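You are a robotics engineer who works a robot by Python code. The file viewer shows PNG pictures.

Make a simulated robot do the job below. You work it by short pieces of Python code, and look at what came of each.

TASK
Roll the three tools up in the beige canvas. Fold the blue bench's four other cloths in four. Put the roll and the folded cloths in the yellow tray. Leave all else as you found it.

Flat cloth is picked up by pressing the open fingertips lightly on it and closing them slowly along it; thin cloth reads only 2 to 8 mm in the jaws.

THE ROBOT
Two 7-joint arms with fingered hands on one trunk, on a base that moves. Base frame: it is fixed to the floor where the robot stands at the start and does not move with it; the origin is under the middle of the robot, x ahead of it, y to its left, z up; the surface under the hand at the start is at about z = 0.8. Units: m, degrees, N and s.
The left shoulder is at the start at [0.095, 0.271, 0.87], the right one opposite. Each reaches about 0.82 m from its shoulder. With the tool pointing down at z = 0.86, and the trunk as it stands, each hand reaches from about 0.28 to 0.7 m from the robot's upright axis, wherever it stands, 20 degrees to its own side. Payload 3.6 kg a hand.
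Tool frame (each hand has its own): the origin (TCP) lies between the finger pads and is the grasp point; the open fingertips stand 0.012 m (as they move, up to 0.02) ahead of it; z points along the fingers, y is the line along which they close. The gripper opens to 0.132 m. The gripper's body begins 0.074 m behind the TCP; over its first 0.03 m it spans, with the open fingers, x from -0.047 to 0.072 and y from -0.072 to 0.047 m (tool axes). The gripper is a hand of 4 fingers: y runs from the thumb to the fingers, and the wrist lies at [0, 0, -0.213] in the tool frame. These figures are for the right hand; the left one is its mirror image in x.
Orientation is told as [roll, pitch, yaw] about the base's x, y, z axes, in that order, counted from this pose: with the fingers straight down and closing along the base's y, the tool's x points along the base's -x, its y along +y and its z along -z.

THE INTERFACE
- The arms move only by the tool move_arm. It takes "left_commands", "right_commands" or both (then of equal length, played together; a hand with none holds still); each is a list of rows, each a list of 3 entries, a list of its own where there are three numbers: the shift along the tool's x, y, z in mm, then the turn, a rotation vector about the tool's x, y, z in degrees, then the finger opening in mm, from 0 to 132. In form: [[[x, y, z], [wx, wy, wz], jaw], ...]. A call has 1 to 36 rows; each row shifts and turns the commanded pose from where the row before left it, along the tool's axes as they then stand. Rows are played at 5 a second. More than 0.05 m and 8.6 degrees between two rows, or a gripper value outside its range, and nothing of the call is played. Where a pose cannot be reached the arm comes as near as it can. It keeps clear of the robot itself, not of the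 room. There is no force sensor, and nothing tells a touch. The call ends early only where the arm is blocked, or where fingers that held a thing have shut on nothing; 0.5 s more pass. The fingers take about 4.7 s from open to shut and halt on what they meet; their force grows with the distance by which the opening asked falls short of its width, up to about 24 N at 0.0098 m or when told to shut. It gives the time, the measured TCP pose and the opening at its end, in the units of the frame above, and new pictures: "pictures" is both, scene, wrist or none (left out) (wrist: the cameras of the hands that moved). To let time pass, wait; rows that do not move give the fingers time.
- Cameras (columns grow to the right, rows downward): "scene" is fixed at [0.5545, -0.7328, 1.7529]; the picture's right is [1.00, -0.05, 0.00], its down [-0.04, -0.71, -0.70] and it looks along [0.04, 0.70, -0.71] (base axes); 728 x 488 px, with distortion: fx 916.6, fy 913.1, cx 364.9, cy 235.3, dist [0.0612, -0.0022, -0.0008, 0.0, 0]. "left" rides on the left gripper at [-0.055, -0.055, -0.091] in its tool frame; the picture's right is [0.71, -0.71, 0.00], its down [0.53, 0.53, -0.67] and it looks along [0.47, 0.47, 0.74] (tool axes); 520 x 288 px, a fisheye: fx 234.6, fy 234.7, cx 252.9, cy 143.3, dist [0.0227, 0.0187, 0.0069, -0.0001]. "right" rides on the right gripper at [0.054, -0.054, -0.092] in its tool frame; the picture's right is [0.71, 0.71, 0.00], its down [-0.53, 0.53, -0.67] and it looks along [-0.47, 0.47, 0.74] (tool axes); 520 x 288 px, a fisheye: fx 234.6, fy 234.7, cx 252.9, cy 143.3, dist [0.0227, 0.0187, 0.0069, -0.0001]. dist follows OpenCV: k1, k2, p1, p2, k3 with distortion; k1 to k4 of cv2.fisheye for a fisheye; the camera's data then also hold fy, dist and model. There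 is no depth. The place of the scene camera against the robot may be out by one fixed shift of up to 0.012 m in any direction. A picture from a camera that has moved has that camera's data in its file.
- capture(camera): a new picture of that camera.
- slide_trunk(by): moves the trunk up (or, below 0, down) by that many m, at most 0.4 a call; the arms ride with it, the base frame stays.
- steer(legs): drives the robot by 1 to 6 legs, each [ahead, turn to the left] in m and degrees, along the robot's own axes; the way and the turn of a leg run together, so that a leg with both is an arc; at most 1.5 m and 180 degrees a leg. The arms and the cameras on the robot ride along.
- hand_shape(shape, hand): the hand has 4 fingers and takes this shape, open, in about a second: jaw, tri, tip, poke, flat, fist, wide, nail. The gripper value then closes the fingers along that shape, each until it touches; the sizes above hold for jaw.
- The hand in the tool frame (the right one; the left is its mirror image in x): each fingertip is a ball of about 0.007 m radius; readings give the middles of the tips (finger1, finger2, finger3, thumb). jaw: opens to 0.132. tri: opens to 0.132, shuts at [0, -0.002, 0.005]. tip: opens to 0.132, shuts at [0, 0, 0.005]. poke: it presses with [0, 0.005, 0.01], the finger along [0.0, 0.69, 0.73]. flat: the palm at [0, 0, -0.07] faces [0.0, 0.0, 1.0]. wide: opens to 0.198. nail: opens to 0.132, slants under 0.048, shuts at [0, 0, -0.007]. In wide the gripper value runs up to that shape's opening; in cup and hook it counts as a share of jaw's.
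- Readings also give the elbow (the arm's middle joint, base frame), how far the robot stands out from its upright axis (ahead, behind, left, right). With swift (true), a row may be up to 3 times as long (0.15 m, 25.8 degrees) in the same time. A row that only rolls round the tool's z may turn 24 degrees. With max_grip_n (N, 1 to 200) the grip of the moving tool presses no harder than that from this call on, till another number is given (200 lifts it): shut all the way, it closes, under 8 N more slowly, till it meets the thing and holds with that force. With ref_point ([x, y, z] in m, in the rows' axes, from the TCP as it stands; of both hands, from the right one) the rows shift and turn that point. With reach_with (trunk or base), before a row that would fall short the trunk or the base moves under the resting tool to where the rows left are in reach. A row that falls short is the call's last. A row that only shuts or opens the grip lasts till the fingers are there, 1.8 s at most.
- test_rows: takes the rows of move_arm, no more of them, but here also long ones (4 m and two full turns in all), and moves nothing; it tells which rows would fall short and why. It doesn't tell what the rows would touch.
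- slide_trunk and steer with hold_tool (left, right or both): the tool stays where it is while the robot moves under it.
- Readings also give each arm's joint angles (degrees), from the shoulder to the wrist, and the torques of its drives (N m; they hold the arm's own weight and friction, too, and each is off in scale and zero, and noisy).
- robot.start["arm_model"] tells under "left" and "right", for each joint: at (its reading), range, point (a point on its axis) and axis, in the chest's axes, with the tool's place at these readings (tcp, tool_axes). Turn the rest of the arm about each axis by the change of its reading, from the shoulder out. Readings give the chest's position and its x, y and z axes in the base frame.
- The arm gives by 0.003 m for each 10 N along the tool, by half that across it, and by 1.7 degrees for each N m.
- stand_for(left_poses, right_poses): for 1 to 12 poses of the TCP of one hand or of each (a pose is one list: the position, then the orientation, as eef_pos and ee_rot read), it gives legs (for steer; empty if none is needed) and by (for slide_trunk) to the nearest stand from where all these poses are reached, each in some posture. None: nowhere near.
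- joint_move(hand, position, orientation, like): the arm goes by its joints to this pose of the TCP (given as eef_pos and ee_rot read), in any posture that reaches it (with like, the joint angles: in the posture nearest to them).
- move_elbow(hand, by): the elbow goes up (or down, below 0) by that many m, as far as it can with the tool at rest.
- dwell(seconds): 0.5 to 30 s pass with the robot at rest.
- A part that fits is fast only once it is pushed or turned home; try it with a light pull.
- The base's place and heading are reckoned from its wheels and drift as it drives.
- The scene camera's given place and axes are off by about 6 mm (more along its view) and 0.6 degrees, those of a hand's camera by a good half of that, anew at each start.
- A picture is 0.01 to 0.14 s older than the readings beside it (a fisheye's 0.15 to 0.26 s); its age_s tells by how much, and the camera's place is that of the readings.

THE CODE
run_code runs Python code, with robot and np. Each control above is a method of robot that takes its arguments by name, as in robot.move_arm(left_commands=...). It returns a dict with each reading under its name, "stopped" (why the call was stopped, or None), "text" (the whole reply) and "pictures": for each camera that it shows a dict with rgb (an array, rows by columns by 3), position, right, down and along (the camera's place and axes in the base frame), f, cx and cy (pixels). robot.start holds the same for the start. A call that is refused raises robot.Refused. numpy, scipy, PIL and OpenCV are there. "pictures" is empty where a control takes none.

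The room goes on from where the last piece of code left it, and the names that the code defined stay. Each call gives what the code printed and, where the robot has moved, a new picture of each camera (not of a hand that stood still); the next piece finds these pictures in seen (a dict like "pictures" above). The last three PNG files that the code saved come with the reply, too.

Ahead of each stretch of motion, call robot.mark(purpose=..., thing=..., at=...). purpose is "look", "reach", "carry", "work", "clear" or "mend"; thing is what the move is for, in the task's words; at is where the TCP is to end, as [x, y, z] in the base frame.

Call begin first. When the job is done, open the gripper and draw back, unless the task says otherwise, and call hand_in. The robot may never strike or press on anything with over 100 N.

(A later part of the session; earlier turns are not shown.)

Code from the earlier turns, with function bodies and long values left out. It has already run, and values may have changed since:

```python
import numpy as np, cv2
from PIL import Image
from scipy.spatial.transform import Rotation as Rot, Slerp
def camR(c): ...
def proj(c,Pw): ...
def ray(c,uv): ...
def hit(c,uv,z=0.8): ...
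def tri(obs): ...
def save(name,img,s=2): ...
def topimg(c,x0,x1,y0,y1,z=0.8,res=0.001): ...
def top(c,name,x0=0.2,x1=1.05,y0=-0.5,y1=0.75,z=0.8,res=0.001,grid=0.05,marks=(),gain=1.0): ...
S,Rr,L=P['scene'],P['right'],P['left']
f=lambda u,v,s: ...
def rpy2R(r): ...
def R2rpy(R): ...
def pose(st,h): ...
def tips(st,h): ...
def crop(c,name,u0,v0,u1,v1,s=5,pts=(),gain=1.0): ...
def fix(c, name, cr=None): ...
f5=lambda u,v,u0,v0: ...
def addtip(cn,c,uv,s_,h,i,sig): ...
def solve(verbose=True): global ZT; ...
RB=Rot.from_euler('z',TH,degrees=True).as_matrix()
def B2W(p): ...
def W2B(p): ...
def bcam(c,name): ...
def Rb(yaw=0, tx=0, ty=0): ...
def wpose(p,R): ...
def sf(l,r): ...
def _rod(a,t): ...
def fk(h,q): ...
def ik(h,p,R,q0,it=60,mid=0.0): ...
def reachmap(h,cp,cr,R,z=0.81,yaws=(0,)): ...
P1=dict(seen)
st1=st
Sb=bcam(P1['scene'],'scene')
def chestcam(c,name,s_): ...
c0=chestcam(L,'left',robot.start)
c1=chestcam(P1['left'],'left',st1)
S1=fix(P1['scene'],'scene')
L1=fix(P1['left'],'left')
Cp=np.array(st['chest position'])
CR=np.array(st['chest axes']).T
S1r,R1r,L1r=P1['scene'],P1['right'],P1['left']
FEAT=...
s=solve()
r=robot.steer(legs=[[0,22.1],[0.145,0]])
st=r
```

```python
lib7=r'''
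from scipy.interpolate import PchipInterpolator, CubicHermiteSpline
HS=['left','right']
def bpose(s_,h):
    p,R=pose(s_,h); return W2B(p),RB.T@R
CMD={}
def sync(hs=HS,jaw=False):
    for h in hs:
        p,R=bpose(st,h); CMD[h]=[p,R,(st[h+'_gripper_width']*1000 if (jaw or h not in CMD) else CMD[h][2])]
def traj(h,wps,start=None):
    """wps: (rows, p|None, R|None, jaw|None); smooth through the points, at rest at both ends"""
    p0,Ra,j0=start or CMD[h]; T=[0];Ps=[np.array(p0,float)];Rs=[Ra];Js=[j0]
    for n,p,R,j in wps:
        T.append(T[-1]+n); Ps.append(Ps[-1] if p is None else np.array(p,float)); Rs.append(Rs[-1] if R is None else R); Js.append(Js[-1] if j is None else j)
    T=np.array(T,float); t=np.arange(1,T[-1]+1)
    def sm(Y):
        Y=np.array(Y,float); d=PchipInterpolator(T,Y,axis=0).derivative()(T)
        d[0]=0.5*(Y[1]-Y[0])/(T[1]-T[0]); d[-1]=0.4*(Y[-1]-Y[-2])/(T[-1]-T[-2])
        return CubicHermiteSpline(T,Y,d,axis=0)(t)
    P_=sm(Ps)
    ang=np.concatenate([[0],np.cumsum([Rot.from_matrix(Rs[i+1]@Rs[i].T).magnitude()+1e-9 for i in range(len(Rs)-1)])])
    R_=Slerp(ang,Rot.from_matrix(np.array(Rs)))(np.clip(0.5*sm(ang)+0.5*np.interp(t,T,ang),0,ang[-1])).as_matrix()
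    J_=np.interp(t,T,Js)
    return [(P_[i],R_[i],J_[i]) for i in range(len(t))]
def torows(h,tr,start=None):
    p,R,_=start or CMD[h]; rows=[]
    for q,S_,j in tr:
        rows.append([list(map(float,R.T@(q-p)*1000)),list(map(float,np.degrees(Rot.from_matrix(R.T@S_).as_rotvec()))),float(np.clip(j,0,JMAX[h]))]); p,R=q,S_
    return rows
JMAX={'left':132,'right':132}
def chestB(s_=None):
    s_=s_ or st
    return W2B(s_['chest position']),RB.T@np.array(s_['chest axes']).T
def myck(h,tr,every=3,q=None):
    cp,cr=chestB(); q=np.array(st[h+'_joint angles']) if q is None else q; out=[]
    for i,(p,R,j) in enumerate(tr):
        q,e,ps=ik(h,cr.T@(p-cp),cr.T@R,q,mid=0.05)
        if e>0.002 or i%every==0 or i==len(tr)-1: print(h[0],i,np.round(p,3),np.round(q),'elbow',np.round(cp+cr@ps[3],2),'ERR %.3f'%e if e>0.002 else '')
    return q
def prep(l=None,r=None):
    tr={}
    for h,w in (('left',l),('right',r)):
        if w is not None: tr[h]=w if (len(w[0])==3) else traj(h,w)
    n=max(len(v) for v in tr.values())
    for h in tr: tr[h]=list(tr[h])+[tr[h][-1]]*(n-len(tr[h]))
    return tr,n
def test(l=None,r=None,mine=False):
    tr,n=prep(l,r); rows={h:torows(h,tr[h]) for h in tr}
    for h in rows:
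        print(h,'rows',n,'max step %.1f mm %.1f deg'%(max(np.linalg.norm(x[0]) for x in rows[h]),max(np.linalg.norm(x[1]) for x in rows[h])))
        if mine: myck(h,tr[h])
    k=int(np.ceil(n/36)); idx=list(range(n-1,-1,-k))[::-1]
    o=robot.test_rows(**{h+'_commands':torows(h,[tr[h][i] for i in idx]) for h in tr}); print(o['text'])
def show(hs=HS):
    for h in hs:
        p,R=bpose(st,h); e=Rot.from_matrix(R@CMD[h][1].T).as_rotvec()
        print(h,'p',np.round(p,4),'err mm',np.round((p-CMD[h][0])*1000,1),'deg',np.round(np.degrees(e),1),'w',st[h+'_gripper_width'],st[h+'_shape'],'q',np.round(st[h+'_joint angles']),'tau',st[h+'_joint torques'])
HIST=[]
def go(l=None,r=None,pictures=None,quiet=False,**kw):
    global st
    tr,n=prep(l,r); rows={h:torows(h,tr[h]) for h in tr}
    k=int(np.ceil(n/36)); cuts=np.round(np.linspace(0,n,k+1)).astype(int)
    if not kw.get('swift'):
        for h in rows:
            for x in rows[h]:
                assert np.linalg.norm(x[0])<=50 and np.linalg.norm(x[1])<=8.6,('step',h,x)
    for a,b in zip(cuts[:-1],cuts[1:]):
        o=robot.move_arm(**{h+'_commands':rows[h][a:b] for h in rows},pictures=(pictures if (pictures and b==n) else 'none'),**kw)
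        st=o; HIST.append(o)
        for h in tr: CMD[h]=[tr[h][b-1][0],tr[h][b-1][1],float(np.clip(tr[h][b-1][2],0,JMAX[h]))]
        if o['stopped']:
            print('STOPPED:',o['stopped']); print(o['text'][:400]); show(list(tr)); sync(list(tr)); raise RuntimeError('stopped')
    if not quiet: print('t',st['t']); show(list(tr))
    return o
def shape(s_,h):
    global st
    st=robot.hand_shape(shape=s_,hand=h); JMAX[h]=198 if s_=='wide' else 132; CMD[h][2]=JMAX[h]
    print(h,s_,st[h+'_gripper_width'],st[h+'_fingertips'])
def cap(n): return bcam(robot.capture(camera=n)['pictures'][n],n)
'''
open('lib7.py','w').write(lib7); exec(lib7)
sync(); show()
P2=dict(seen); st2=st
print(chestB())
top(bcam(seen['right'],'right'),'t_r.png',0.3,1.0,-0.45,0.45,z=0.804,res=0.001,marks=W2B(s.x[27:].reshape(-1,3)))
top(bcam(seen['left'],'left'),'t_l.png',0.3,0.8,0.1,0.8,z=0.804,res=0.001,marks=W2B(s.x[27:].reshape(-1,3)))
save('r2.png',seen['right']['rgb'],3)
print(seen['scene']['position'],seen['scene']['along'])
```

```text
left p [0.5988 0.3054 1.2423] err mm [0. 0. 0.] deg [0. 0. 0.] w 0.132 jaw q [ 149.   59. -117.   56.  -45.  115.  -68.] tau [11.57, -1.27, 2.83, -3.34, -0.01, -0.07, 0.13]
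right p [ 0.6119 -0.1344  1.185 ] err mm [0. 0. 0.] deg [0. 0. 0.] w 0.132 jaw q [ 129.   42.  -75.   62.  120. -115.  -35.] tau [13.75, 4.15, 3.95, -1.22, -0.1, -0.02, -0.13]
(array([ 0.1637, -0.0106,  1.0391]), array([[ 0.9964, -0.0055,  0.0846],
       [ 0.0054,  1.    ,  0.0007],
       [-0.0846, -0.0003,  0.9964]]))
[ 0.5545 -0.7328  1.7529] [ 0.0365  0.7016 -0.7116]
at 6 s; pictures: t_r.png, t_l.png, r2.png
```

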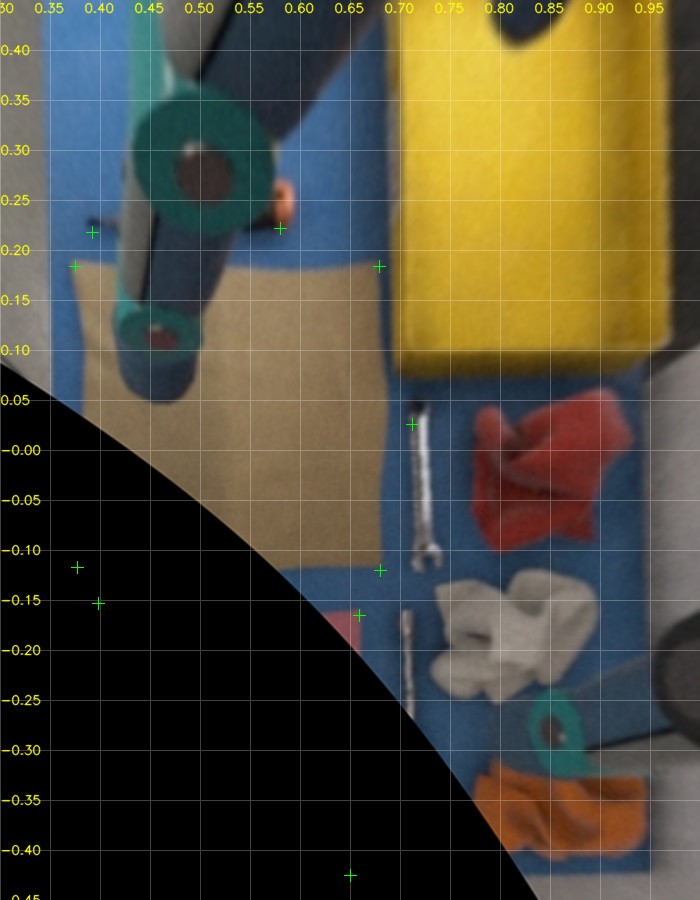

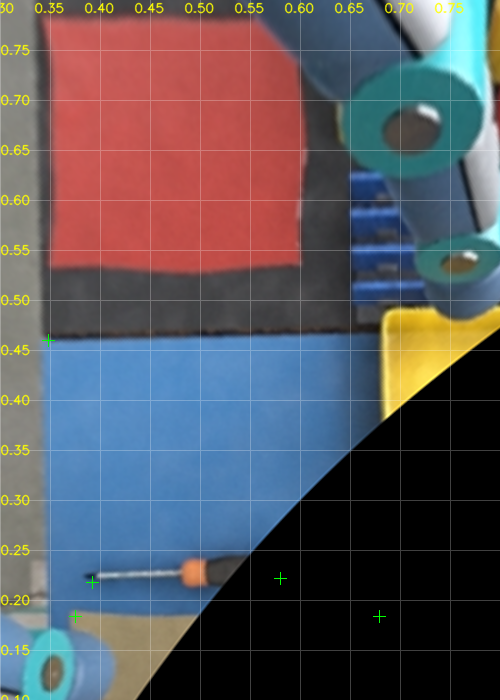

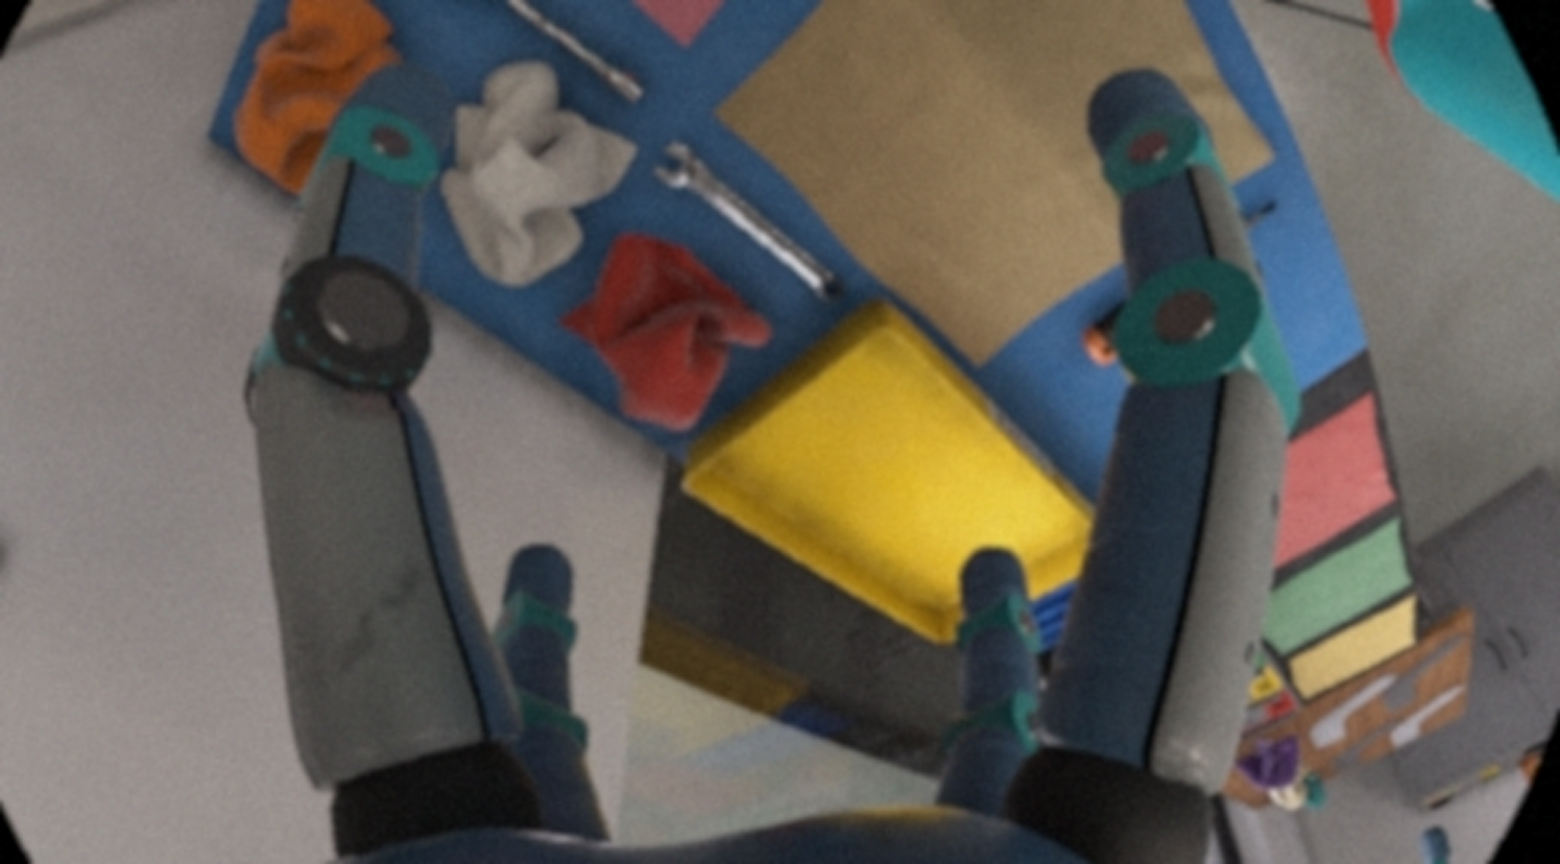

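```python
for yaw in (-90,90):
    print('right yaw',yaw)
    myck('right',traj('right',[(14,(0.722,-0.045,0.90),Rb(yaw),30),(4,(0.722,-0.045,0.81),None,None),(8,(0.505,0.03,0.82),None,None)]),every=9)
for y0 in (45,-135,-45):
    print('left yaw',y0)
    myck('left',traj('left',[(18,(0.535,0.228,0.92),Rb(y0),30),(4,(0.535,0.228,0.82),None,None),(12,(0.48,0.10,0.82),Rb(y0+90),None)]),every=11)
```

```text
right yaw -90
r 0 [ 0.617 -0.13   1.174] [ 129.   42.  -79.   62.  122. -112.  -31.] elbow [ 0.44 -0.33  1.26] 
r 9 [ 0.703 -0.06   0.992] [115.  26. -87.  52. 115. -94.  29.] elbow [ 0.5  -0.26  1.17] 
r 18 [ 0.714 -0.042  0.81 ] [ 96.  18. -84.  52.  98. -82.  52.] elbow [ 0.52 -0.25  1.06] 
r 25 [0.505 0.03  0.82 ] [101.  20. -85.  99.  95. -78.  98.] elbow [ 0.52 -0.25  1.09] 
right yaw 90
r 0 [ 0.617 -0.13   1.174] [ 129.   42.  -78.   62.  121. -113.  -41.] elbow [ 0.45 -0.33  1.26] 
r 9 [ 0.703 -0.06   0.992] [ 113.   26.  -82.   52.  110.  -96. -109.] elbow [ 0.5  -0.26  1.16] 
r 18 [ 0.714 -0.042  0.81 ] [  95.   18.  -81.   52.   95.  -83. -127.] elbow [ 0.52 -0.25  1.05] 
r 25 [0.505 0.03  0.82 ] [100.  20. -84.  99.  94. -79. -82.] elbow [ 0.52 -0.25  1.09] 
left yaw 45
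l 0 [0.597 0.303 1.233] [ 147.   61. -114.   60.  -47.  114.  -63.] elbow [0.36 0.39 1.31] 
l 11 [0.549 0.245 1.049] [128.  75. -96. 108. -56.  91.  -2.] elbow [0.36 0.47 1.24] 
l 22 [0.534 0.226 0.82 ] [ 96.  69. -95. 124. -86.  70.  32.] elbow [0.42 0.48 1.13] 
l 33 [0.48 0.1  0.82] [100.  47. -91. 126. -87.  72. 143.] elbow [0.49 0.38 1.12] 
left yaw -135
l 0 [0.597 0.303 1.233] [ 147.   61. -113.   60.  -47.  114.  -71.] elbow [0.36 0.39 1.31] 
l 11 [0.549 0.245 1.049] [ 122.   75.  -88.  108.  -58.   95. -130.] elbow [0.37 0.47 1.22] 
l 22 [0.534 0.226 0.82 ] [  90.   69.  -87.  124.  -88.   75. -148.] elbow [0.42 0.48 1.11] 
l 33 [0.48 0.1  0.82] [ 98.  47. -89. 126. -88.  74. -37.] elbow [0.49 0.38 1.11] 
left yaw -45
l 0 [0.597 0.303 1.233] [ 147.   61. -113.   60.  -47.  114.  -67.] elbow [0.36 0.39 1.31] 
l 11 [0.549 0.245 1.049] [126.  75. -94. 108. -56.  92. -67.] elbow [0.37 0.47 1.23] 
l 22 [0.534 0.226 0.82 ] [ 96.  69. -93. 124. -86.  71. -58.] elbow [0.42 0.48 1.12] 
l 33 [0.48 0.1  0.82] [100.  47. -90. 126. -88.  72.  53.] elbow [0.49 0.38 1.12]
at 6 s; pictures: none, as the robot has not moved
```

```python
robot.mark(purpose='reach',thing='the wrench and the screwdriver',at=list(B2W((0.722,-0.045,0.89))))
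shape('nail','right')
l=[(20,(0.535,0.228,0.91),Rb(-45),84)]
r=[(20,(0.722,-0.045,0.89),Rb(-90),28)]
test(l,r)
go(l,r)
print(st['right_fingertips'],st['left_fingertips'])
```

```text
right nail 0.132 [[0.0944, 0.0004, -0.0081], [-0.0001, 0.072, 0.0043], [-0.0949, -0.0005, -0.0076], [-0.0001, -0.0724, 0.0045]]
left rows 20 max step 22.1 mm 2.6 deg
right rows 20 max step 20.9 mm 5.1 deg
every row is in reach
left fingertips at the last pose, as now bent (base frame): [[0.477, 0.383, 0.906], [0.438, 0.478, 0.906], [0.343, 0.44, 0.906], [0.381, 0.344, 0.906]]
right fingertips at the last pose, as now bent (base frame): [[0.65, 0.316, 0.899], [0.752, 0.255, 0.886], [0.721, 0.14, 0.899], [0.618, 0.201, 0.886]]
t 12.1
left p [0.5345 0.228  0.9116] err mm [-0.5 -0.   1.6] deg [0.2 0.2 0.2] w 0.0836 jaw q [ 129.   70. -118.  122.  -64.   65.  -73.] tau [11.42, 0.12, 4.45, -3.16, 0.02, 0.05, 0.04]
right p [ 0.7208 -0.0454  0.8913] err mm [-1.2 -0.4  1.3] deg [-0.  -0.   0.3] w 0.0279 nail q [ 112.   20. -102.   50.  122.  -80.   46.] tau [17.25, 6.58, 3.66, -1.69, -0.03, -0.01, -0.07]
[[0.092, 0.0003, -0.0045], [-0.0004, 0.0202, -0.0071], [-0.0922, -0.0002, -0.0055], [0.0, -0.0206, -0.0069]] [[-0.0491, -0.0005, 0.0057], [0.0, 0.049, 0.0049], [0.0496, 0.0007, 0.0052], [0.0002, -0.0479, 0.0047]]
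at 12 s; pictures: scene, right, left
```

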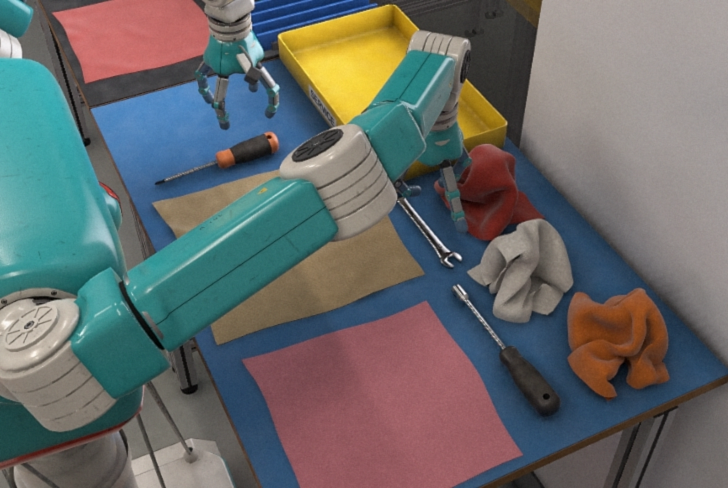

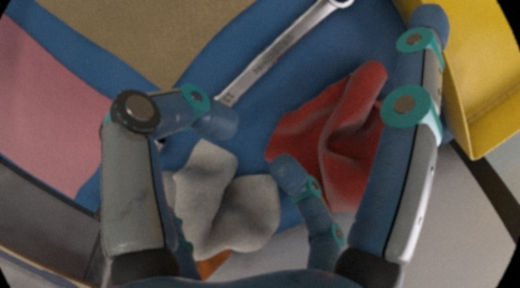

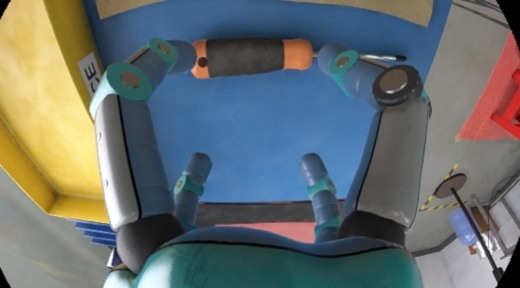

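```python
P3=dict(seen); st3=st
crop(fix(seen['right'],'right'),'r3.png',100,0,460,250,4,tips(st,'right'))
a=top(bcam(seen['right'],'right'),None,0.62,0.85,-0.2,0.12,z=0.806,res=0.0004,grid=0.02)
b=top(bcam(seen['scene'],'scene'),None,0.62,0.85,-0.2,0.12,z=0.806,res=0.0004,grid=0.02)
Image.fromarray(np.hstack([a,b])).save('t_r.png')
a=top(bcam(seen['left'],'left'),None,0.36,0.66,0.14,0.32,z=0.82,res=0.0004,grid=0.02)
b=top(bcam(seen['scene'],'scene'),None,0.36,0.66,0.14,0.32,z=0.82,res=0.0004,grid=0.02)
Image.fromarray(np.vstack([a,b])).save('t_l.png')
```

```text
at 12 s; pictures: r3.png, t_r.png, t_l.png
```

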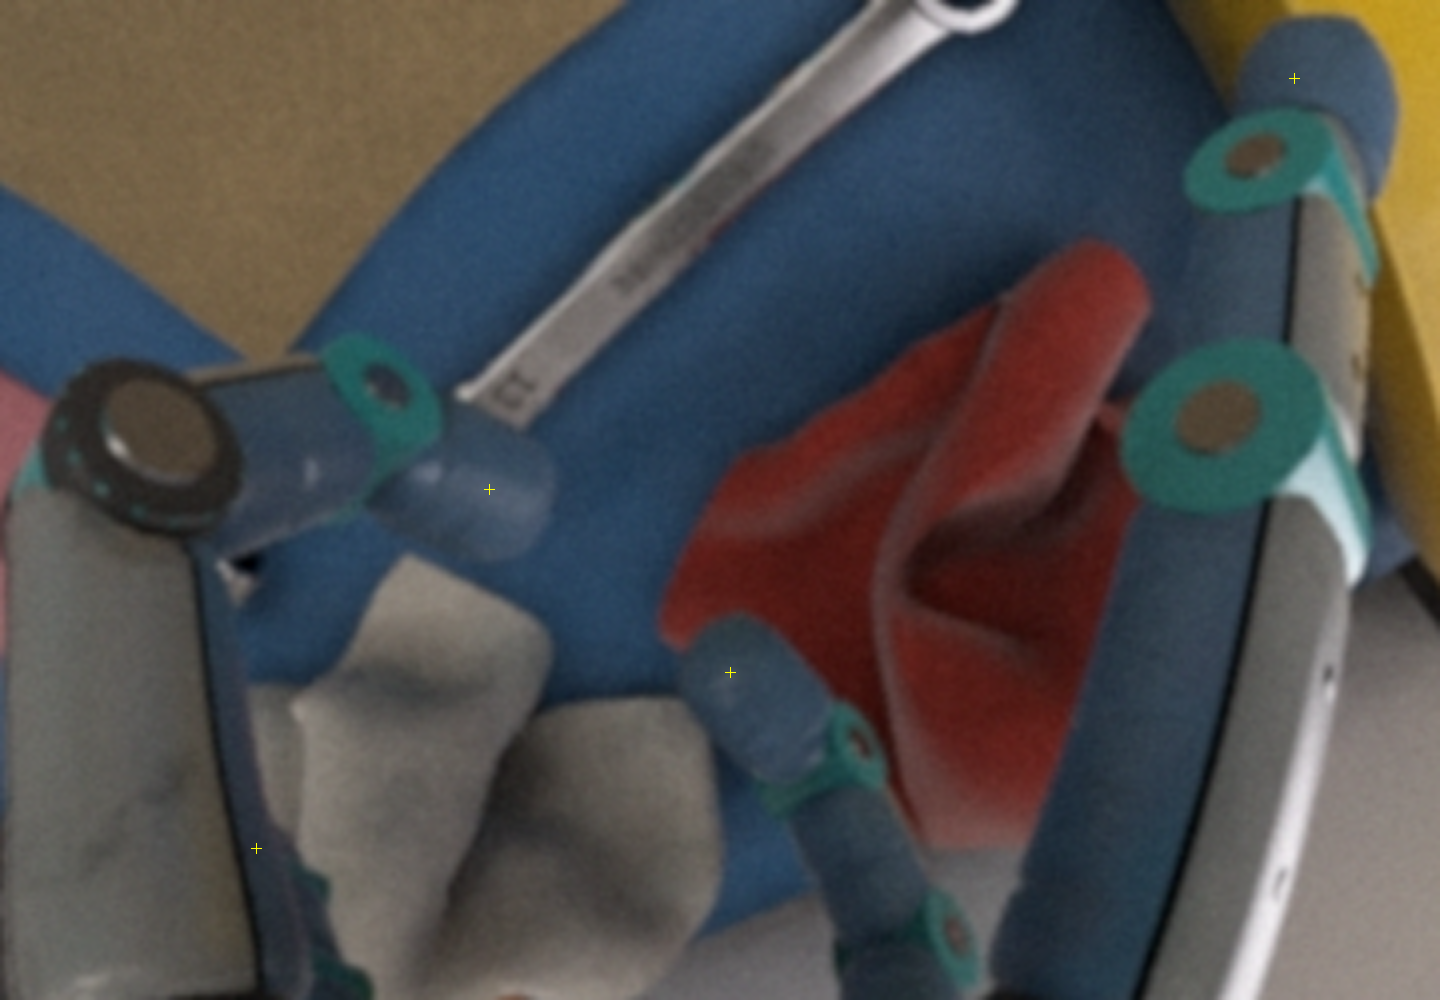

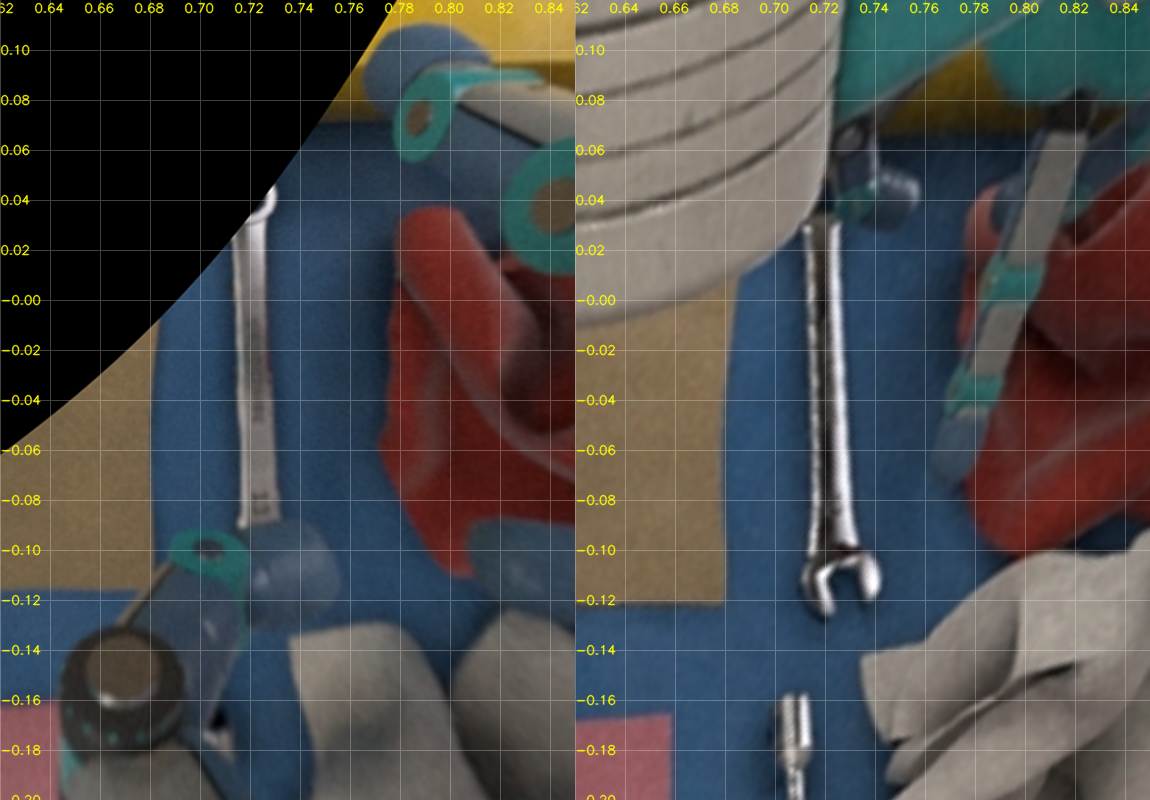

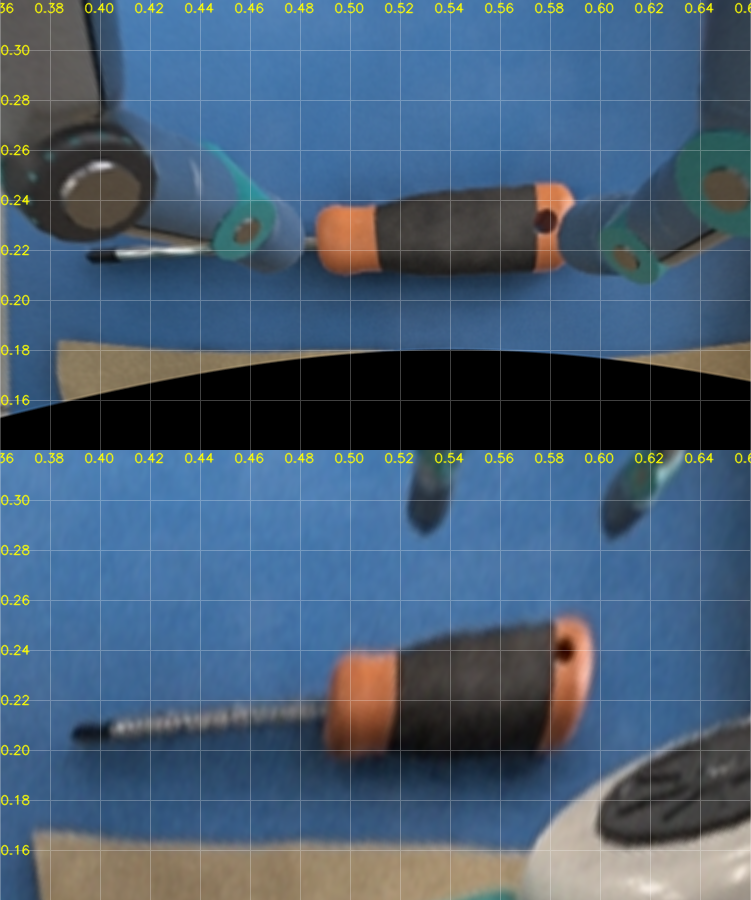

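```python
robot.mark(purpose='reach',thing='the wrench and the screwdriver',at=list(B2W((0.7235,-0.04,0.803))))
l=[(7,(0.540,0.2265,0.821),Rb(-42),72)]
r=[(7,(0.7235,-0.040,0.806),Rb(-88.5),26)]
go(l,r)
print(st['right_fingertips'],st['left_fingertips'])
```

```text
t 14.0
left p [0.5392 0.2262 0.8225] err mm [-0.8 -0.3  1.5] deg [0.1 0.2 0. ] w 0.0715 jaw q [ 120.   63. -124.  122.  -76.   52.  -64.] tau [12.74, 1.47, 4.05, -2.0, 0.01, 0.08, 0.07]
right p [ 0.7225 -0.0405  0.8071] err mm [-1.  -0.5  1.1] deg [-0.   0.2 -0.3] w 0.0277 nail q [ 104.   15. -105.   47.  120.  -73.   45.] tau [17.11, 6.51, 3.39, -1.59, -0.03, 0.04, -0.1]
[[0.0959, -0.0001, -0.0094], [-0.0004, 0.0202, -0.0071], [-0.0962, 0.0, -0.01], [0.0004, -0.0197, -0.0079]] [[-0.0415, -0.0007, 0.005], [0.0001, 0.0417, 0.0052], [0.0428, -0.0001, 0.0052], [0.0003, -0.043, 0.0045]]
at 14 s; pictures: scene, right, left
```

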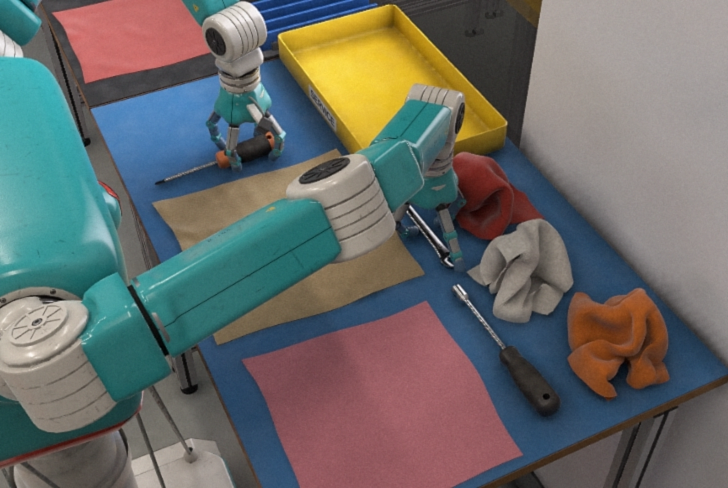

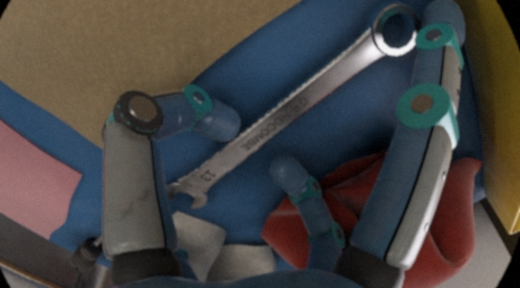

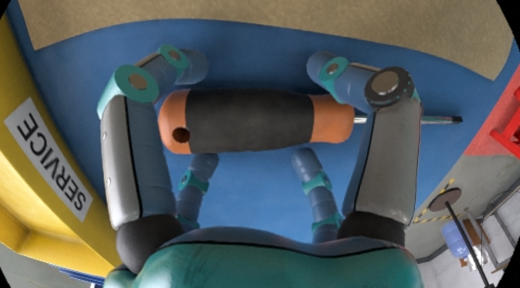

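```python
P4=dict(seen); st4=st
save('r4.png',seen['right']['rgb'],3); save('l4.png',seen['left']['rgb'],3)
Image.fromarray(np.vstack([cv2.resize(P3[h]['rgb'],None,fx=3,fy=3,interpolation=cv2.INTER_CUBIC) for h in HS])).save('p3.png')
```

```text
at 14 s; pictures: r4.png, l4.png, p3.png
```

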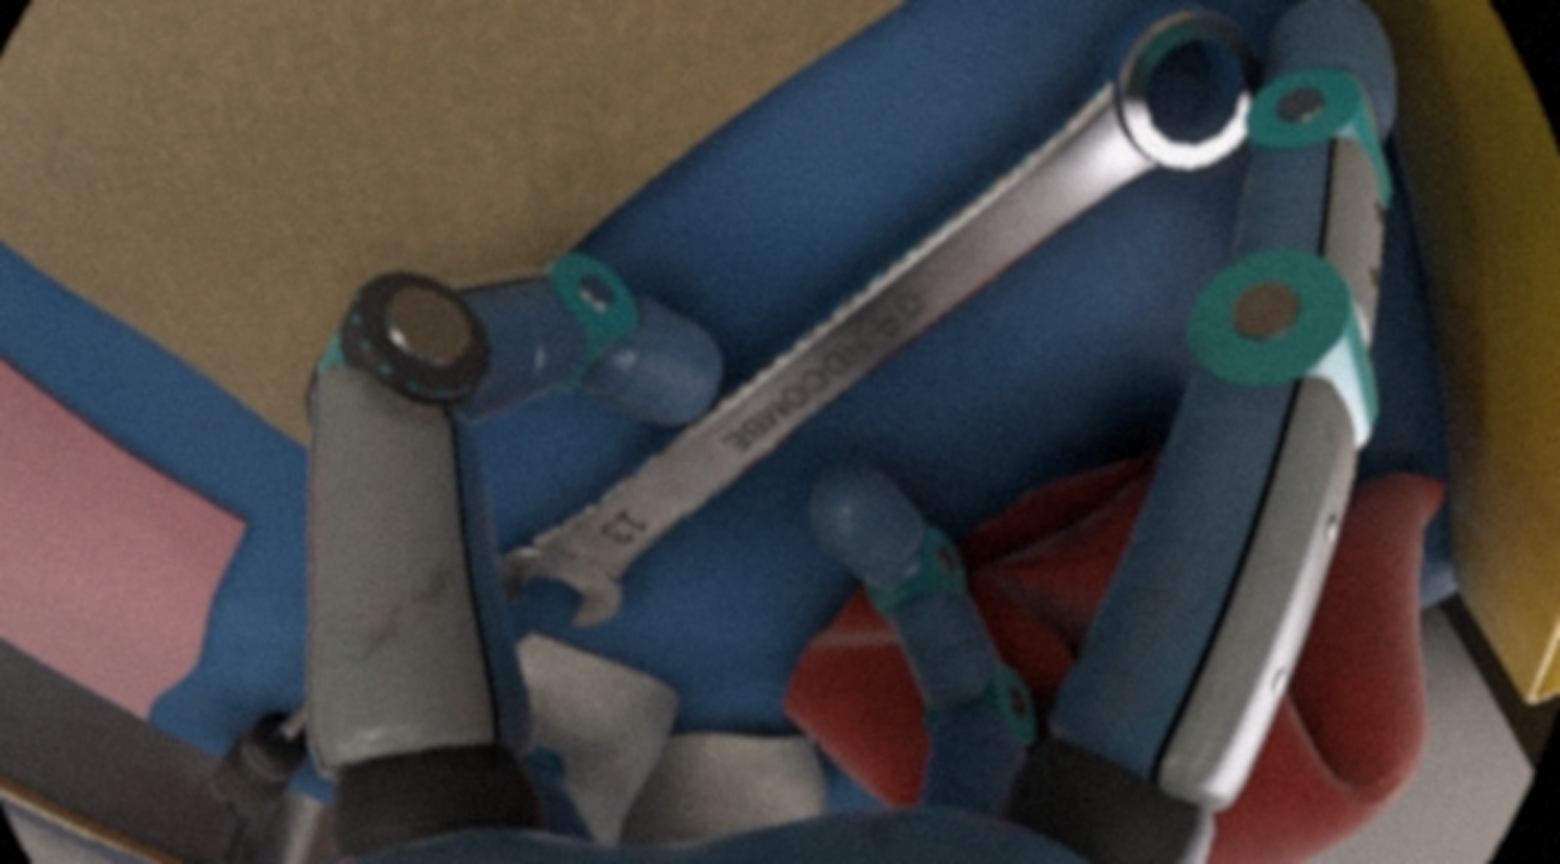

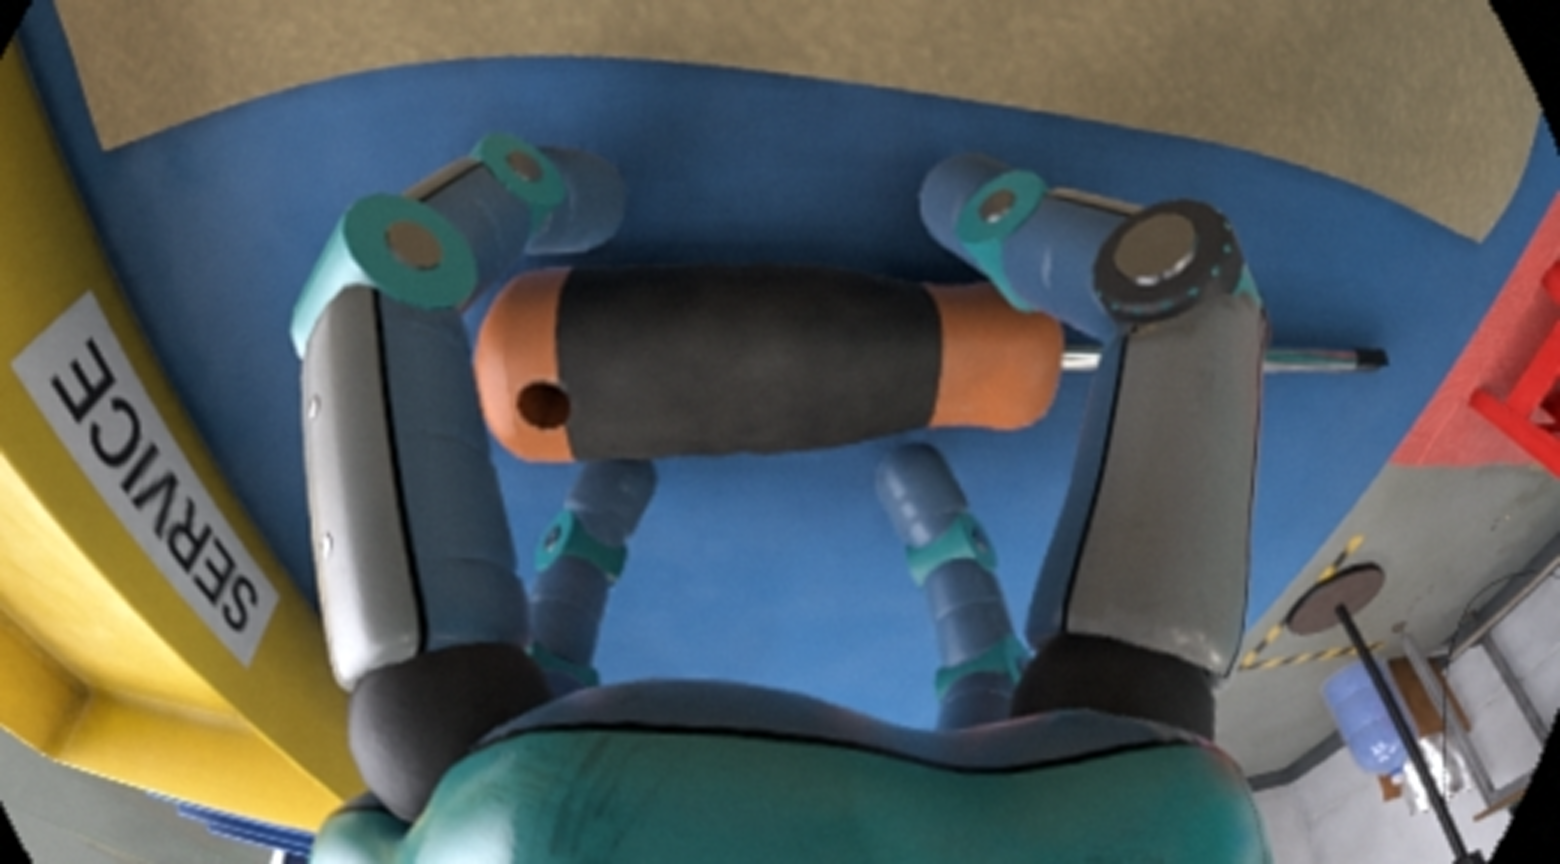

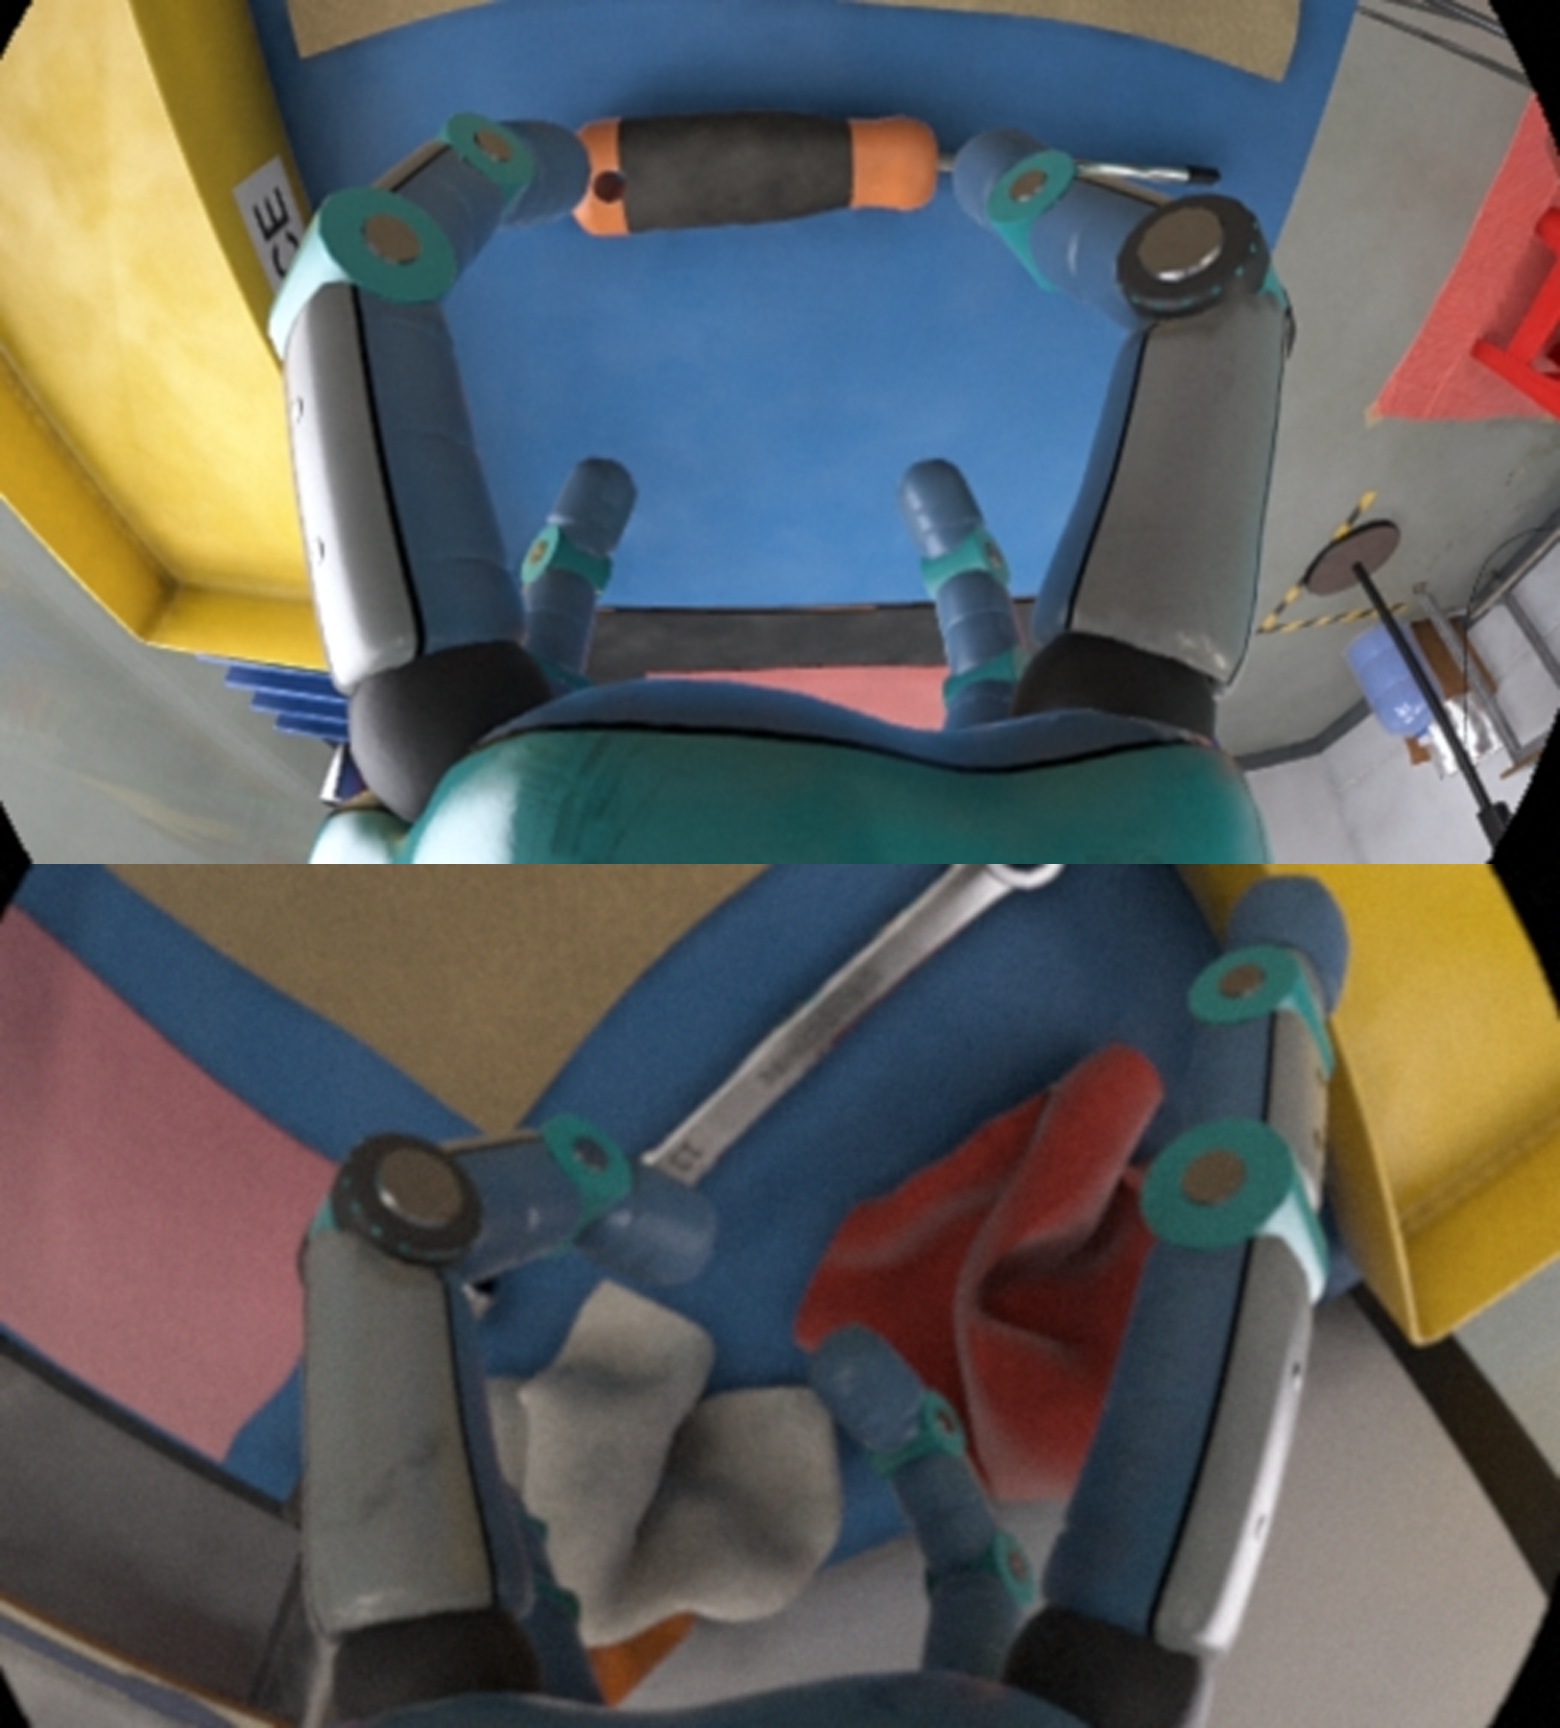

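```python
l3,l4,r3,r4=bcam(P3['left'],'left'),bcam(P4['left'],'left'),bcam(P3['right'],'right'),bcam(P4['right'],'right')
for nm,a,b in [('canvas far-left',(302,57),(104,150)),('canvas near-left',(1283,80),(1480,241)),('hole',(608,186),(543,404)),('tip',(1220,175),(1390,358))]:
    print(nm,tri([(l3,f(*a,3)),(l4,f(*b,3))]))
for nm,a,b in [('13',(682,1160-864),(624,526)),('grey corner',(607,1281-864),(532,634)),('pink far-right',(222,1461-864),(143,717))]:
    print(nm,tri([(r3,f(*a,3)),(r4,f(*b,3))]))
print('pink far-left',hit(r4,f(246,523,3),0.802),hit(r4,f(246,523,3),0.806))
print([hit(r4,f(*uv,3),0.806) for uv in [(720,400),(765,455),(800,390),(1185,90),(570,570)]])
```

```text
canvas far-left (array([0.674 , 0.1857, 0.806 ]), [0.00017190231757612868, 0.00017183854225525446])
canvas near-left (array([0.3656, 0.1867, 0.7999]), [0.0001472784537049001, 0.0001524956761749413])
hole (array([0.5756, 0.2265, 0.832 ]), [3.118419531257533e-05, 3.13988062299722e-05])
tip (array([0.3842, 0.2206, 0.8068]), [0.0005556073767803449, 0.0005564103665245883])
13 (array([ 0.7248, -0.0827,  0.8056]), [0.0006357626860008261, 0.0006357629615370325])
grey corner (array([ 0.7372, -0.1371,  0.8039]), [0.00036139291690207194, 0.00036138212896915224])
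pink far-right (array([ 0.6515, -0.419 ,  0.8018]), [0.0005722890770287247, 0.0005729642460312045])
pink far-left [ 0.661  -0.1634  0.802 ] [ 0.6613 -0.156   0.806 ]
[array([ 0.7161, -0.0448,  0.806 ]), array([ 0.7302, -0.048 ,  0.806 ]), array([ 0.7236, -0.0338,  0.806 ]), array([0.7206, 0.0403, 0.806 ]), array([ 0.7263, -0.1029,  0.806 ])]
at 14 s; pictures: none, as the robot has not moved
```

```python
robot.mark(purpose='reach',thing='the wrench and the screwdriver',at=list(B2W((0.724,-0.04,0.797))))
go([(3,(0.538,0.2265,0.819),None,None)],[(3,(0.724,-0.040,0.7965),None,None)])
print(st['right_fingertips'])
go([(1,None,None,0)],[(1,None,None,0)],max_grip_n=6)
print(st['right_fingertips'],st['left_fingertips'])
```

```text
t 15.1
left p [0.5372 0.2265 0.821 ] err mm [-0.8 -0.   2. ] deg [ 0.1  0.2 -0.1] w 0.0719 jaw q [ 120.   63. -124.  122.  -76.   52.  -64.] tau [11.84, 1.26, 3.98, -2.11, -0.01, -0.01, 0.06]
right p [ 0.7236 -0.0406  0.8012] err mm [-0.4 -0.6  4.7] deg [0.1 0.  0.1] w 0.0282 nail q [ 104.   15. -105.   46.  119.  -73.   45.] tau [13.83, 4.81, 2.32, -0.5, -0.1, -0.17, -0.18]
[[0.0958, 0.0002, -0.0104], [0.0004, 0.02, -0.0073], [-0.0962, 0.0, -0.01], [0.0004, -0.0197, -0.0079]]
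t 17.0
left p [0.5368 0.2262 0.8202] err mm [-1.2 -0.3  1.2] deg [0.1 0.2 0. ] w 0.0425 jaw q [ 120.   63. -124.  123.  -76.   52.  -64.] tau [11.88, 0.62, 4.19, -2.38, -0.11, -0.08, 0.06]
right p [ 0.7231 -0.0407  0.8008] err mm [-0.9 -0.7  4.3] deg [-0.1 -0.   0.1] w 0.0139 nail q [ 104.   15. -105.   46.  119.  -73.   45.] tau [14.81, 5.17, 2.27, -1.14, -0.16, 0.14, -0.14]
[[0.0952, 0.0001, -0.0085], [-0.0004, 0.0116, -0.009], [-0.0927, -0.0003, -0.006], [-0.0003, -0.0125, -0.0083]] [[-0.029, -0.0002, 0.0056], [0.0002, 0.0289, 0.0048], [0.0267, 0.0004, 0.0048], [-0.0005, -0.0263, 0.0049]]
at 17 s; pictures: scene, right, left
```

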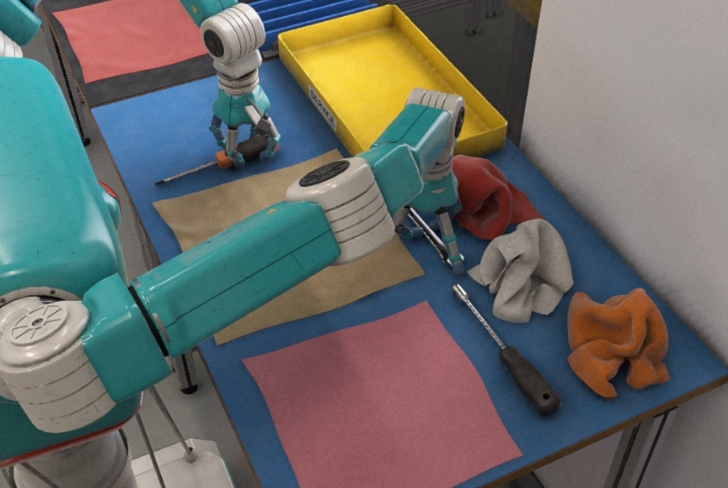

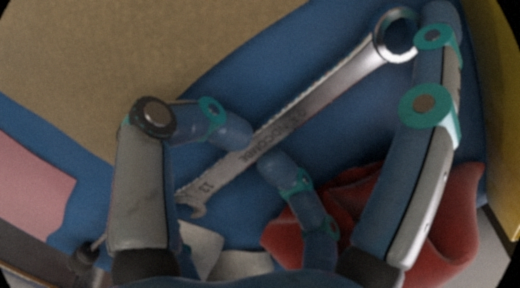

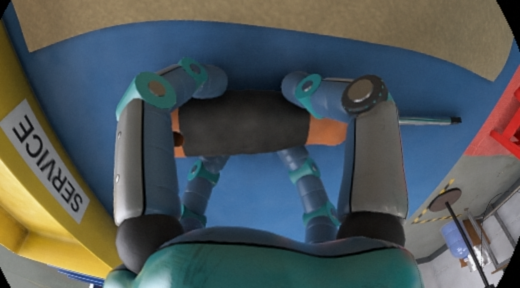

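```python
ZT=0.801
robot.mark(purpose='carry',thing='the wrench',at=list(B2W((0.509,0.030,0.804))))
r=[(5,(0.722,-0.041,0.832),None,None),(4,(0.64,-0.035,0.845),Rb(-90),None),(7,(0.512,0.028,0.828),Rb(-96.8),None),(4,(0.5095,0.030,0.8035),None,None)]
test(None,r)
go(None,r)
print(st['right_fingertips'])
```

```text
right rows 20 max step 27.0 mm 1.1 deg
every row is in reach
right fingertips at the last pose, as now bent (base frame): [[0.436, 0.309, 0.813], [0.471, 0.221, 0.814], [0.485, 0.128, 0.811], [0.449, 0.215, 0.813]]
t 21.4
right p [0.5089 0.0296 0.8052] err mm [-0.6 -0.4  1.7] deg [ 0.   0.1 -0.1] w 0.0099 nail q [ 122.   17. -109.   98.  117.  -52.   97.] tau [13.92, 7.3, 4.29, -1.09, -0.06, 0.06, -0.1]
[[0.0931, 0.0002, -0.0058], [0.0001, 0.0112, -0.0076], [-0.0896, -0.0004, -0.0055], [-0.0006, -0.0118, -0.0065]]
at 21 s; pictures: scene, right
```

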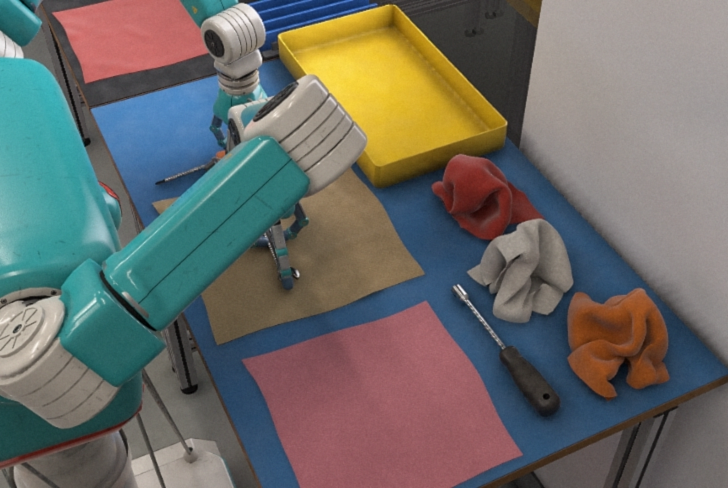

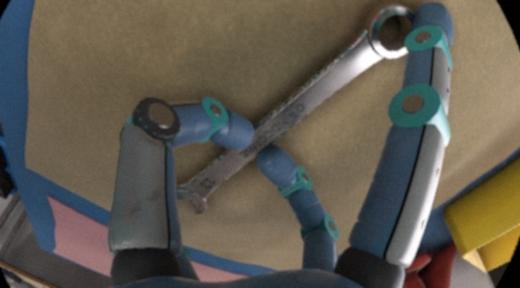

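```python
robot.mark(purpose='clear',thing='the wrench',at=list(B2W((0.5095,0.030,0.803))))
go(None,[(1,(0.5095,0.030,0.8025),None,26)])
robot.mark(purpose='carry',thing='the screwdriver',at=list(B2W((0.481,0.097,0.822))))
r=[(4,(0.512,0.025,0.86),None,36),(16,(0.705,-0.335,0.915),Rb(-45),100)]
l=[(5,(0.535,0.228,0.865),None,None),(13,(0.484,0.112,0.86),Rb(43),None),(5,(0.481,0.097,0.8225),Rb(44.7),None)]
test(l,r)
go(l,r)
```

```text
t 22.1
right p [0.5084 0.0294 0.8051] err mm [-1.1 -0.6  2.6] deg [ 0.1  0.1 -0.1] w 0.0154 nail q [ 122.   17. -109.   98.  116.  -52.   97.] tau [12.35, 5.74, 3.54, -1.41, -0.11, 0.04, -0.08]
left rows 23 max step 13.5 mm 8.1 deg
right rows 23 max step 35.4 mm 3.9 deg
every row is in reach
left fingertips at the last pose, as now bent (base frame): [[0.421, 0.296, 0.819], [0.383, 0.281, 0.819], [0.399, 0.245, 0.819], [0.433, 0.259, 0.819]]
right fingertips at the last pose, as now bent (base frame): [[0.692, -0.011, 0.923], [0.785, -0.032, 0.923], [0.863, -0.083, 0.922], [0.771, -0.065, 0.923]]
t 27.4
left p [0.4806 0.0963 0.8234] err mm [-0.4 -0.7  0.9] deg [ 0.   0.1 -0.1] w 0.0431 jaw q [ 135.   35. -128.  125.  -64.   35.   41.] tau [11.41, 3.04, 2.89, -2.9, -0.09, -0.08, 0.1]
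right p [ 0.7041 -0.3352  0.9168] err mm [-0.9 -0.2  1.8] deg [-0.1 -0.1  0.1] w 0.0961 nail q [ 109.   63. -104.   77.  115.  -80.  -15.] tau [15.35, 2.82, 4.79, -1.31, -0.05, -0.02, -0.11]
at 27 s; pictures: scene, right, left
```

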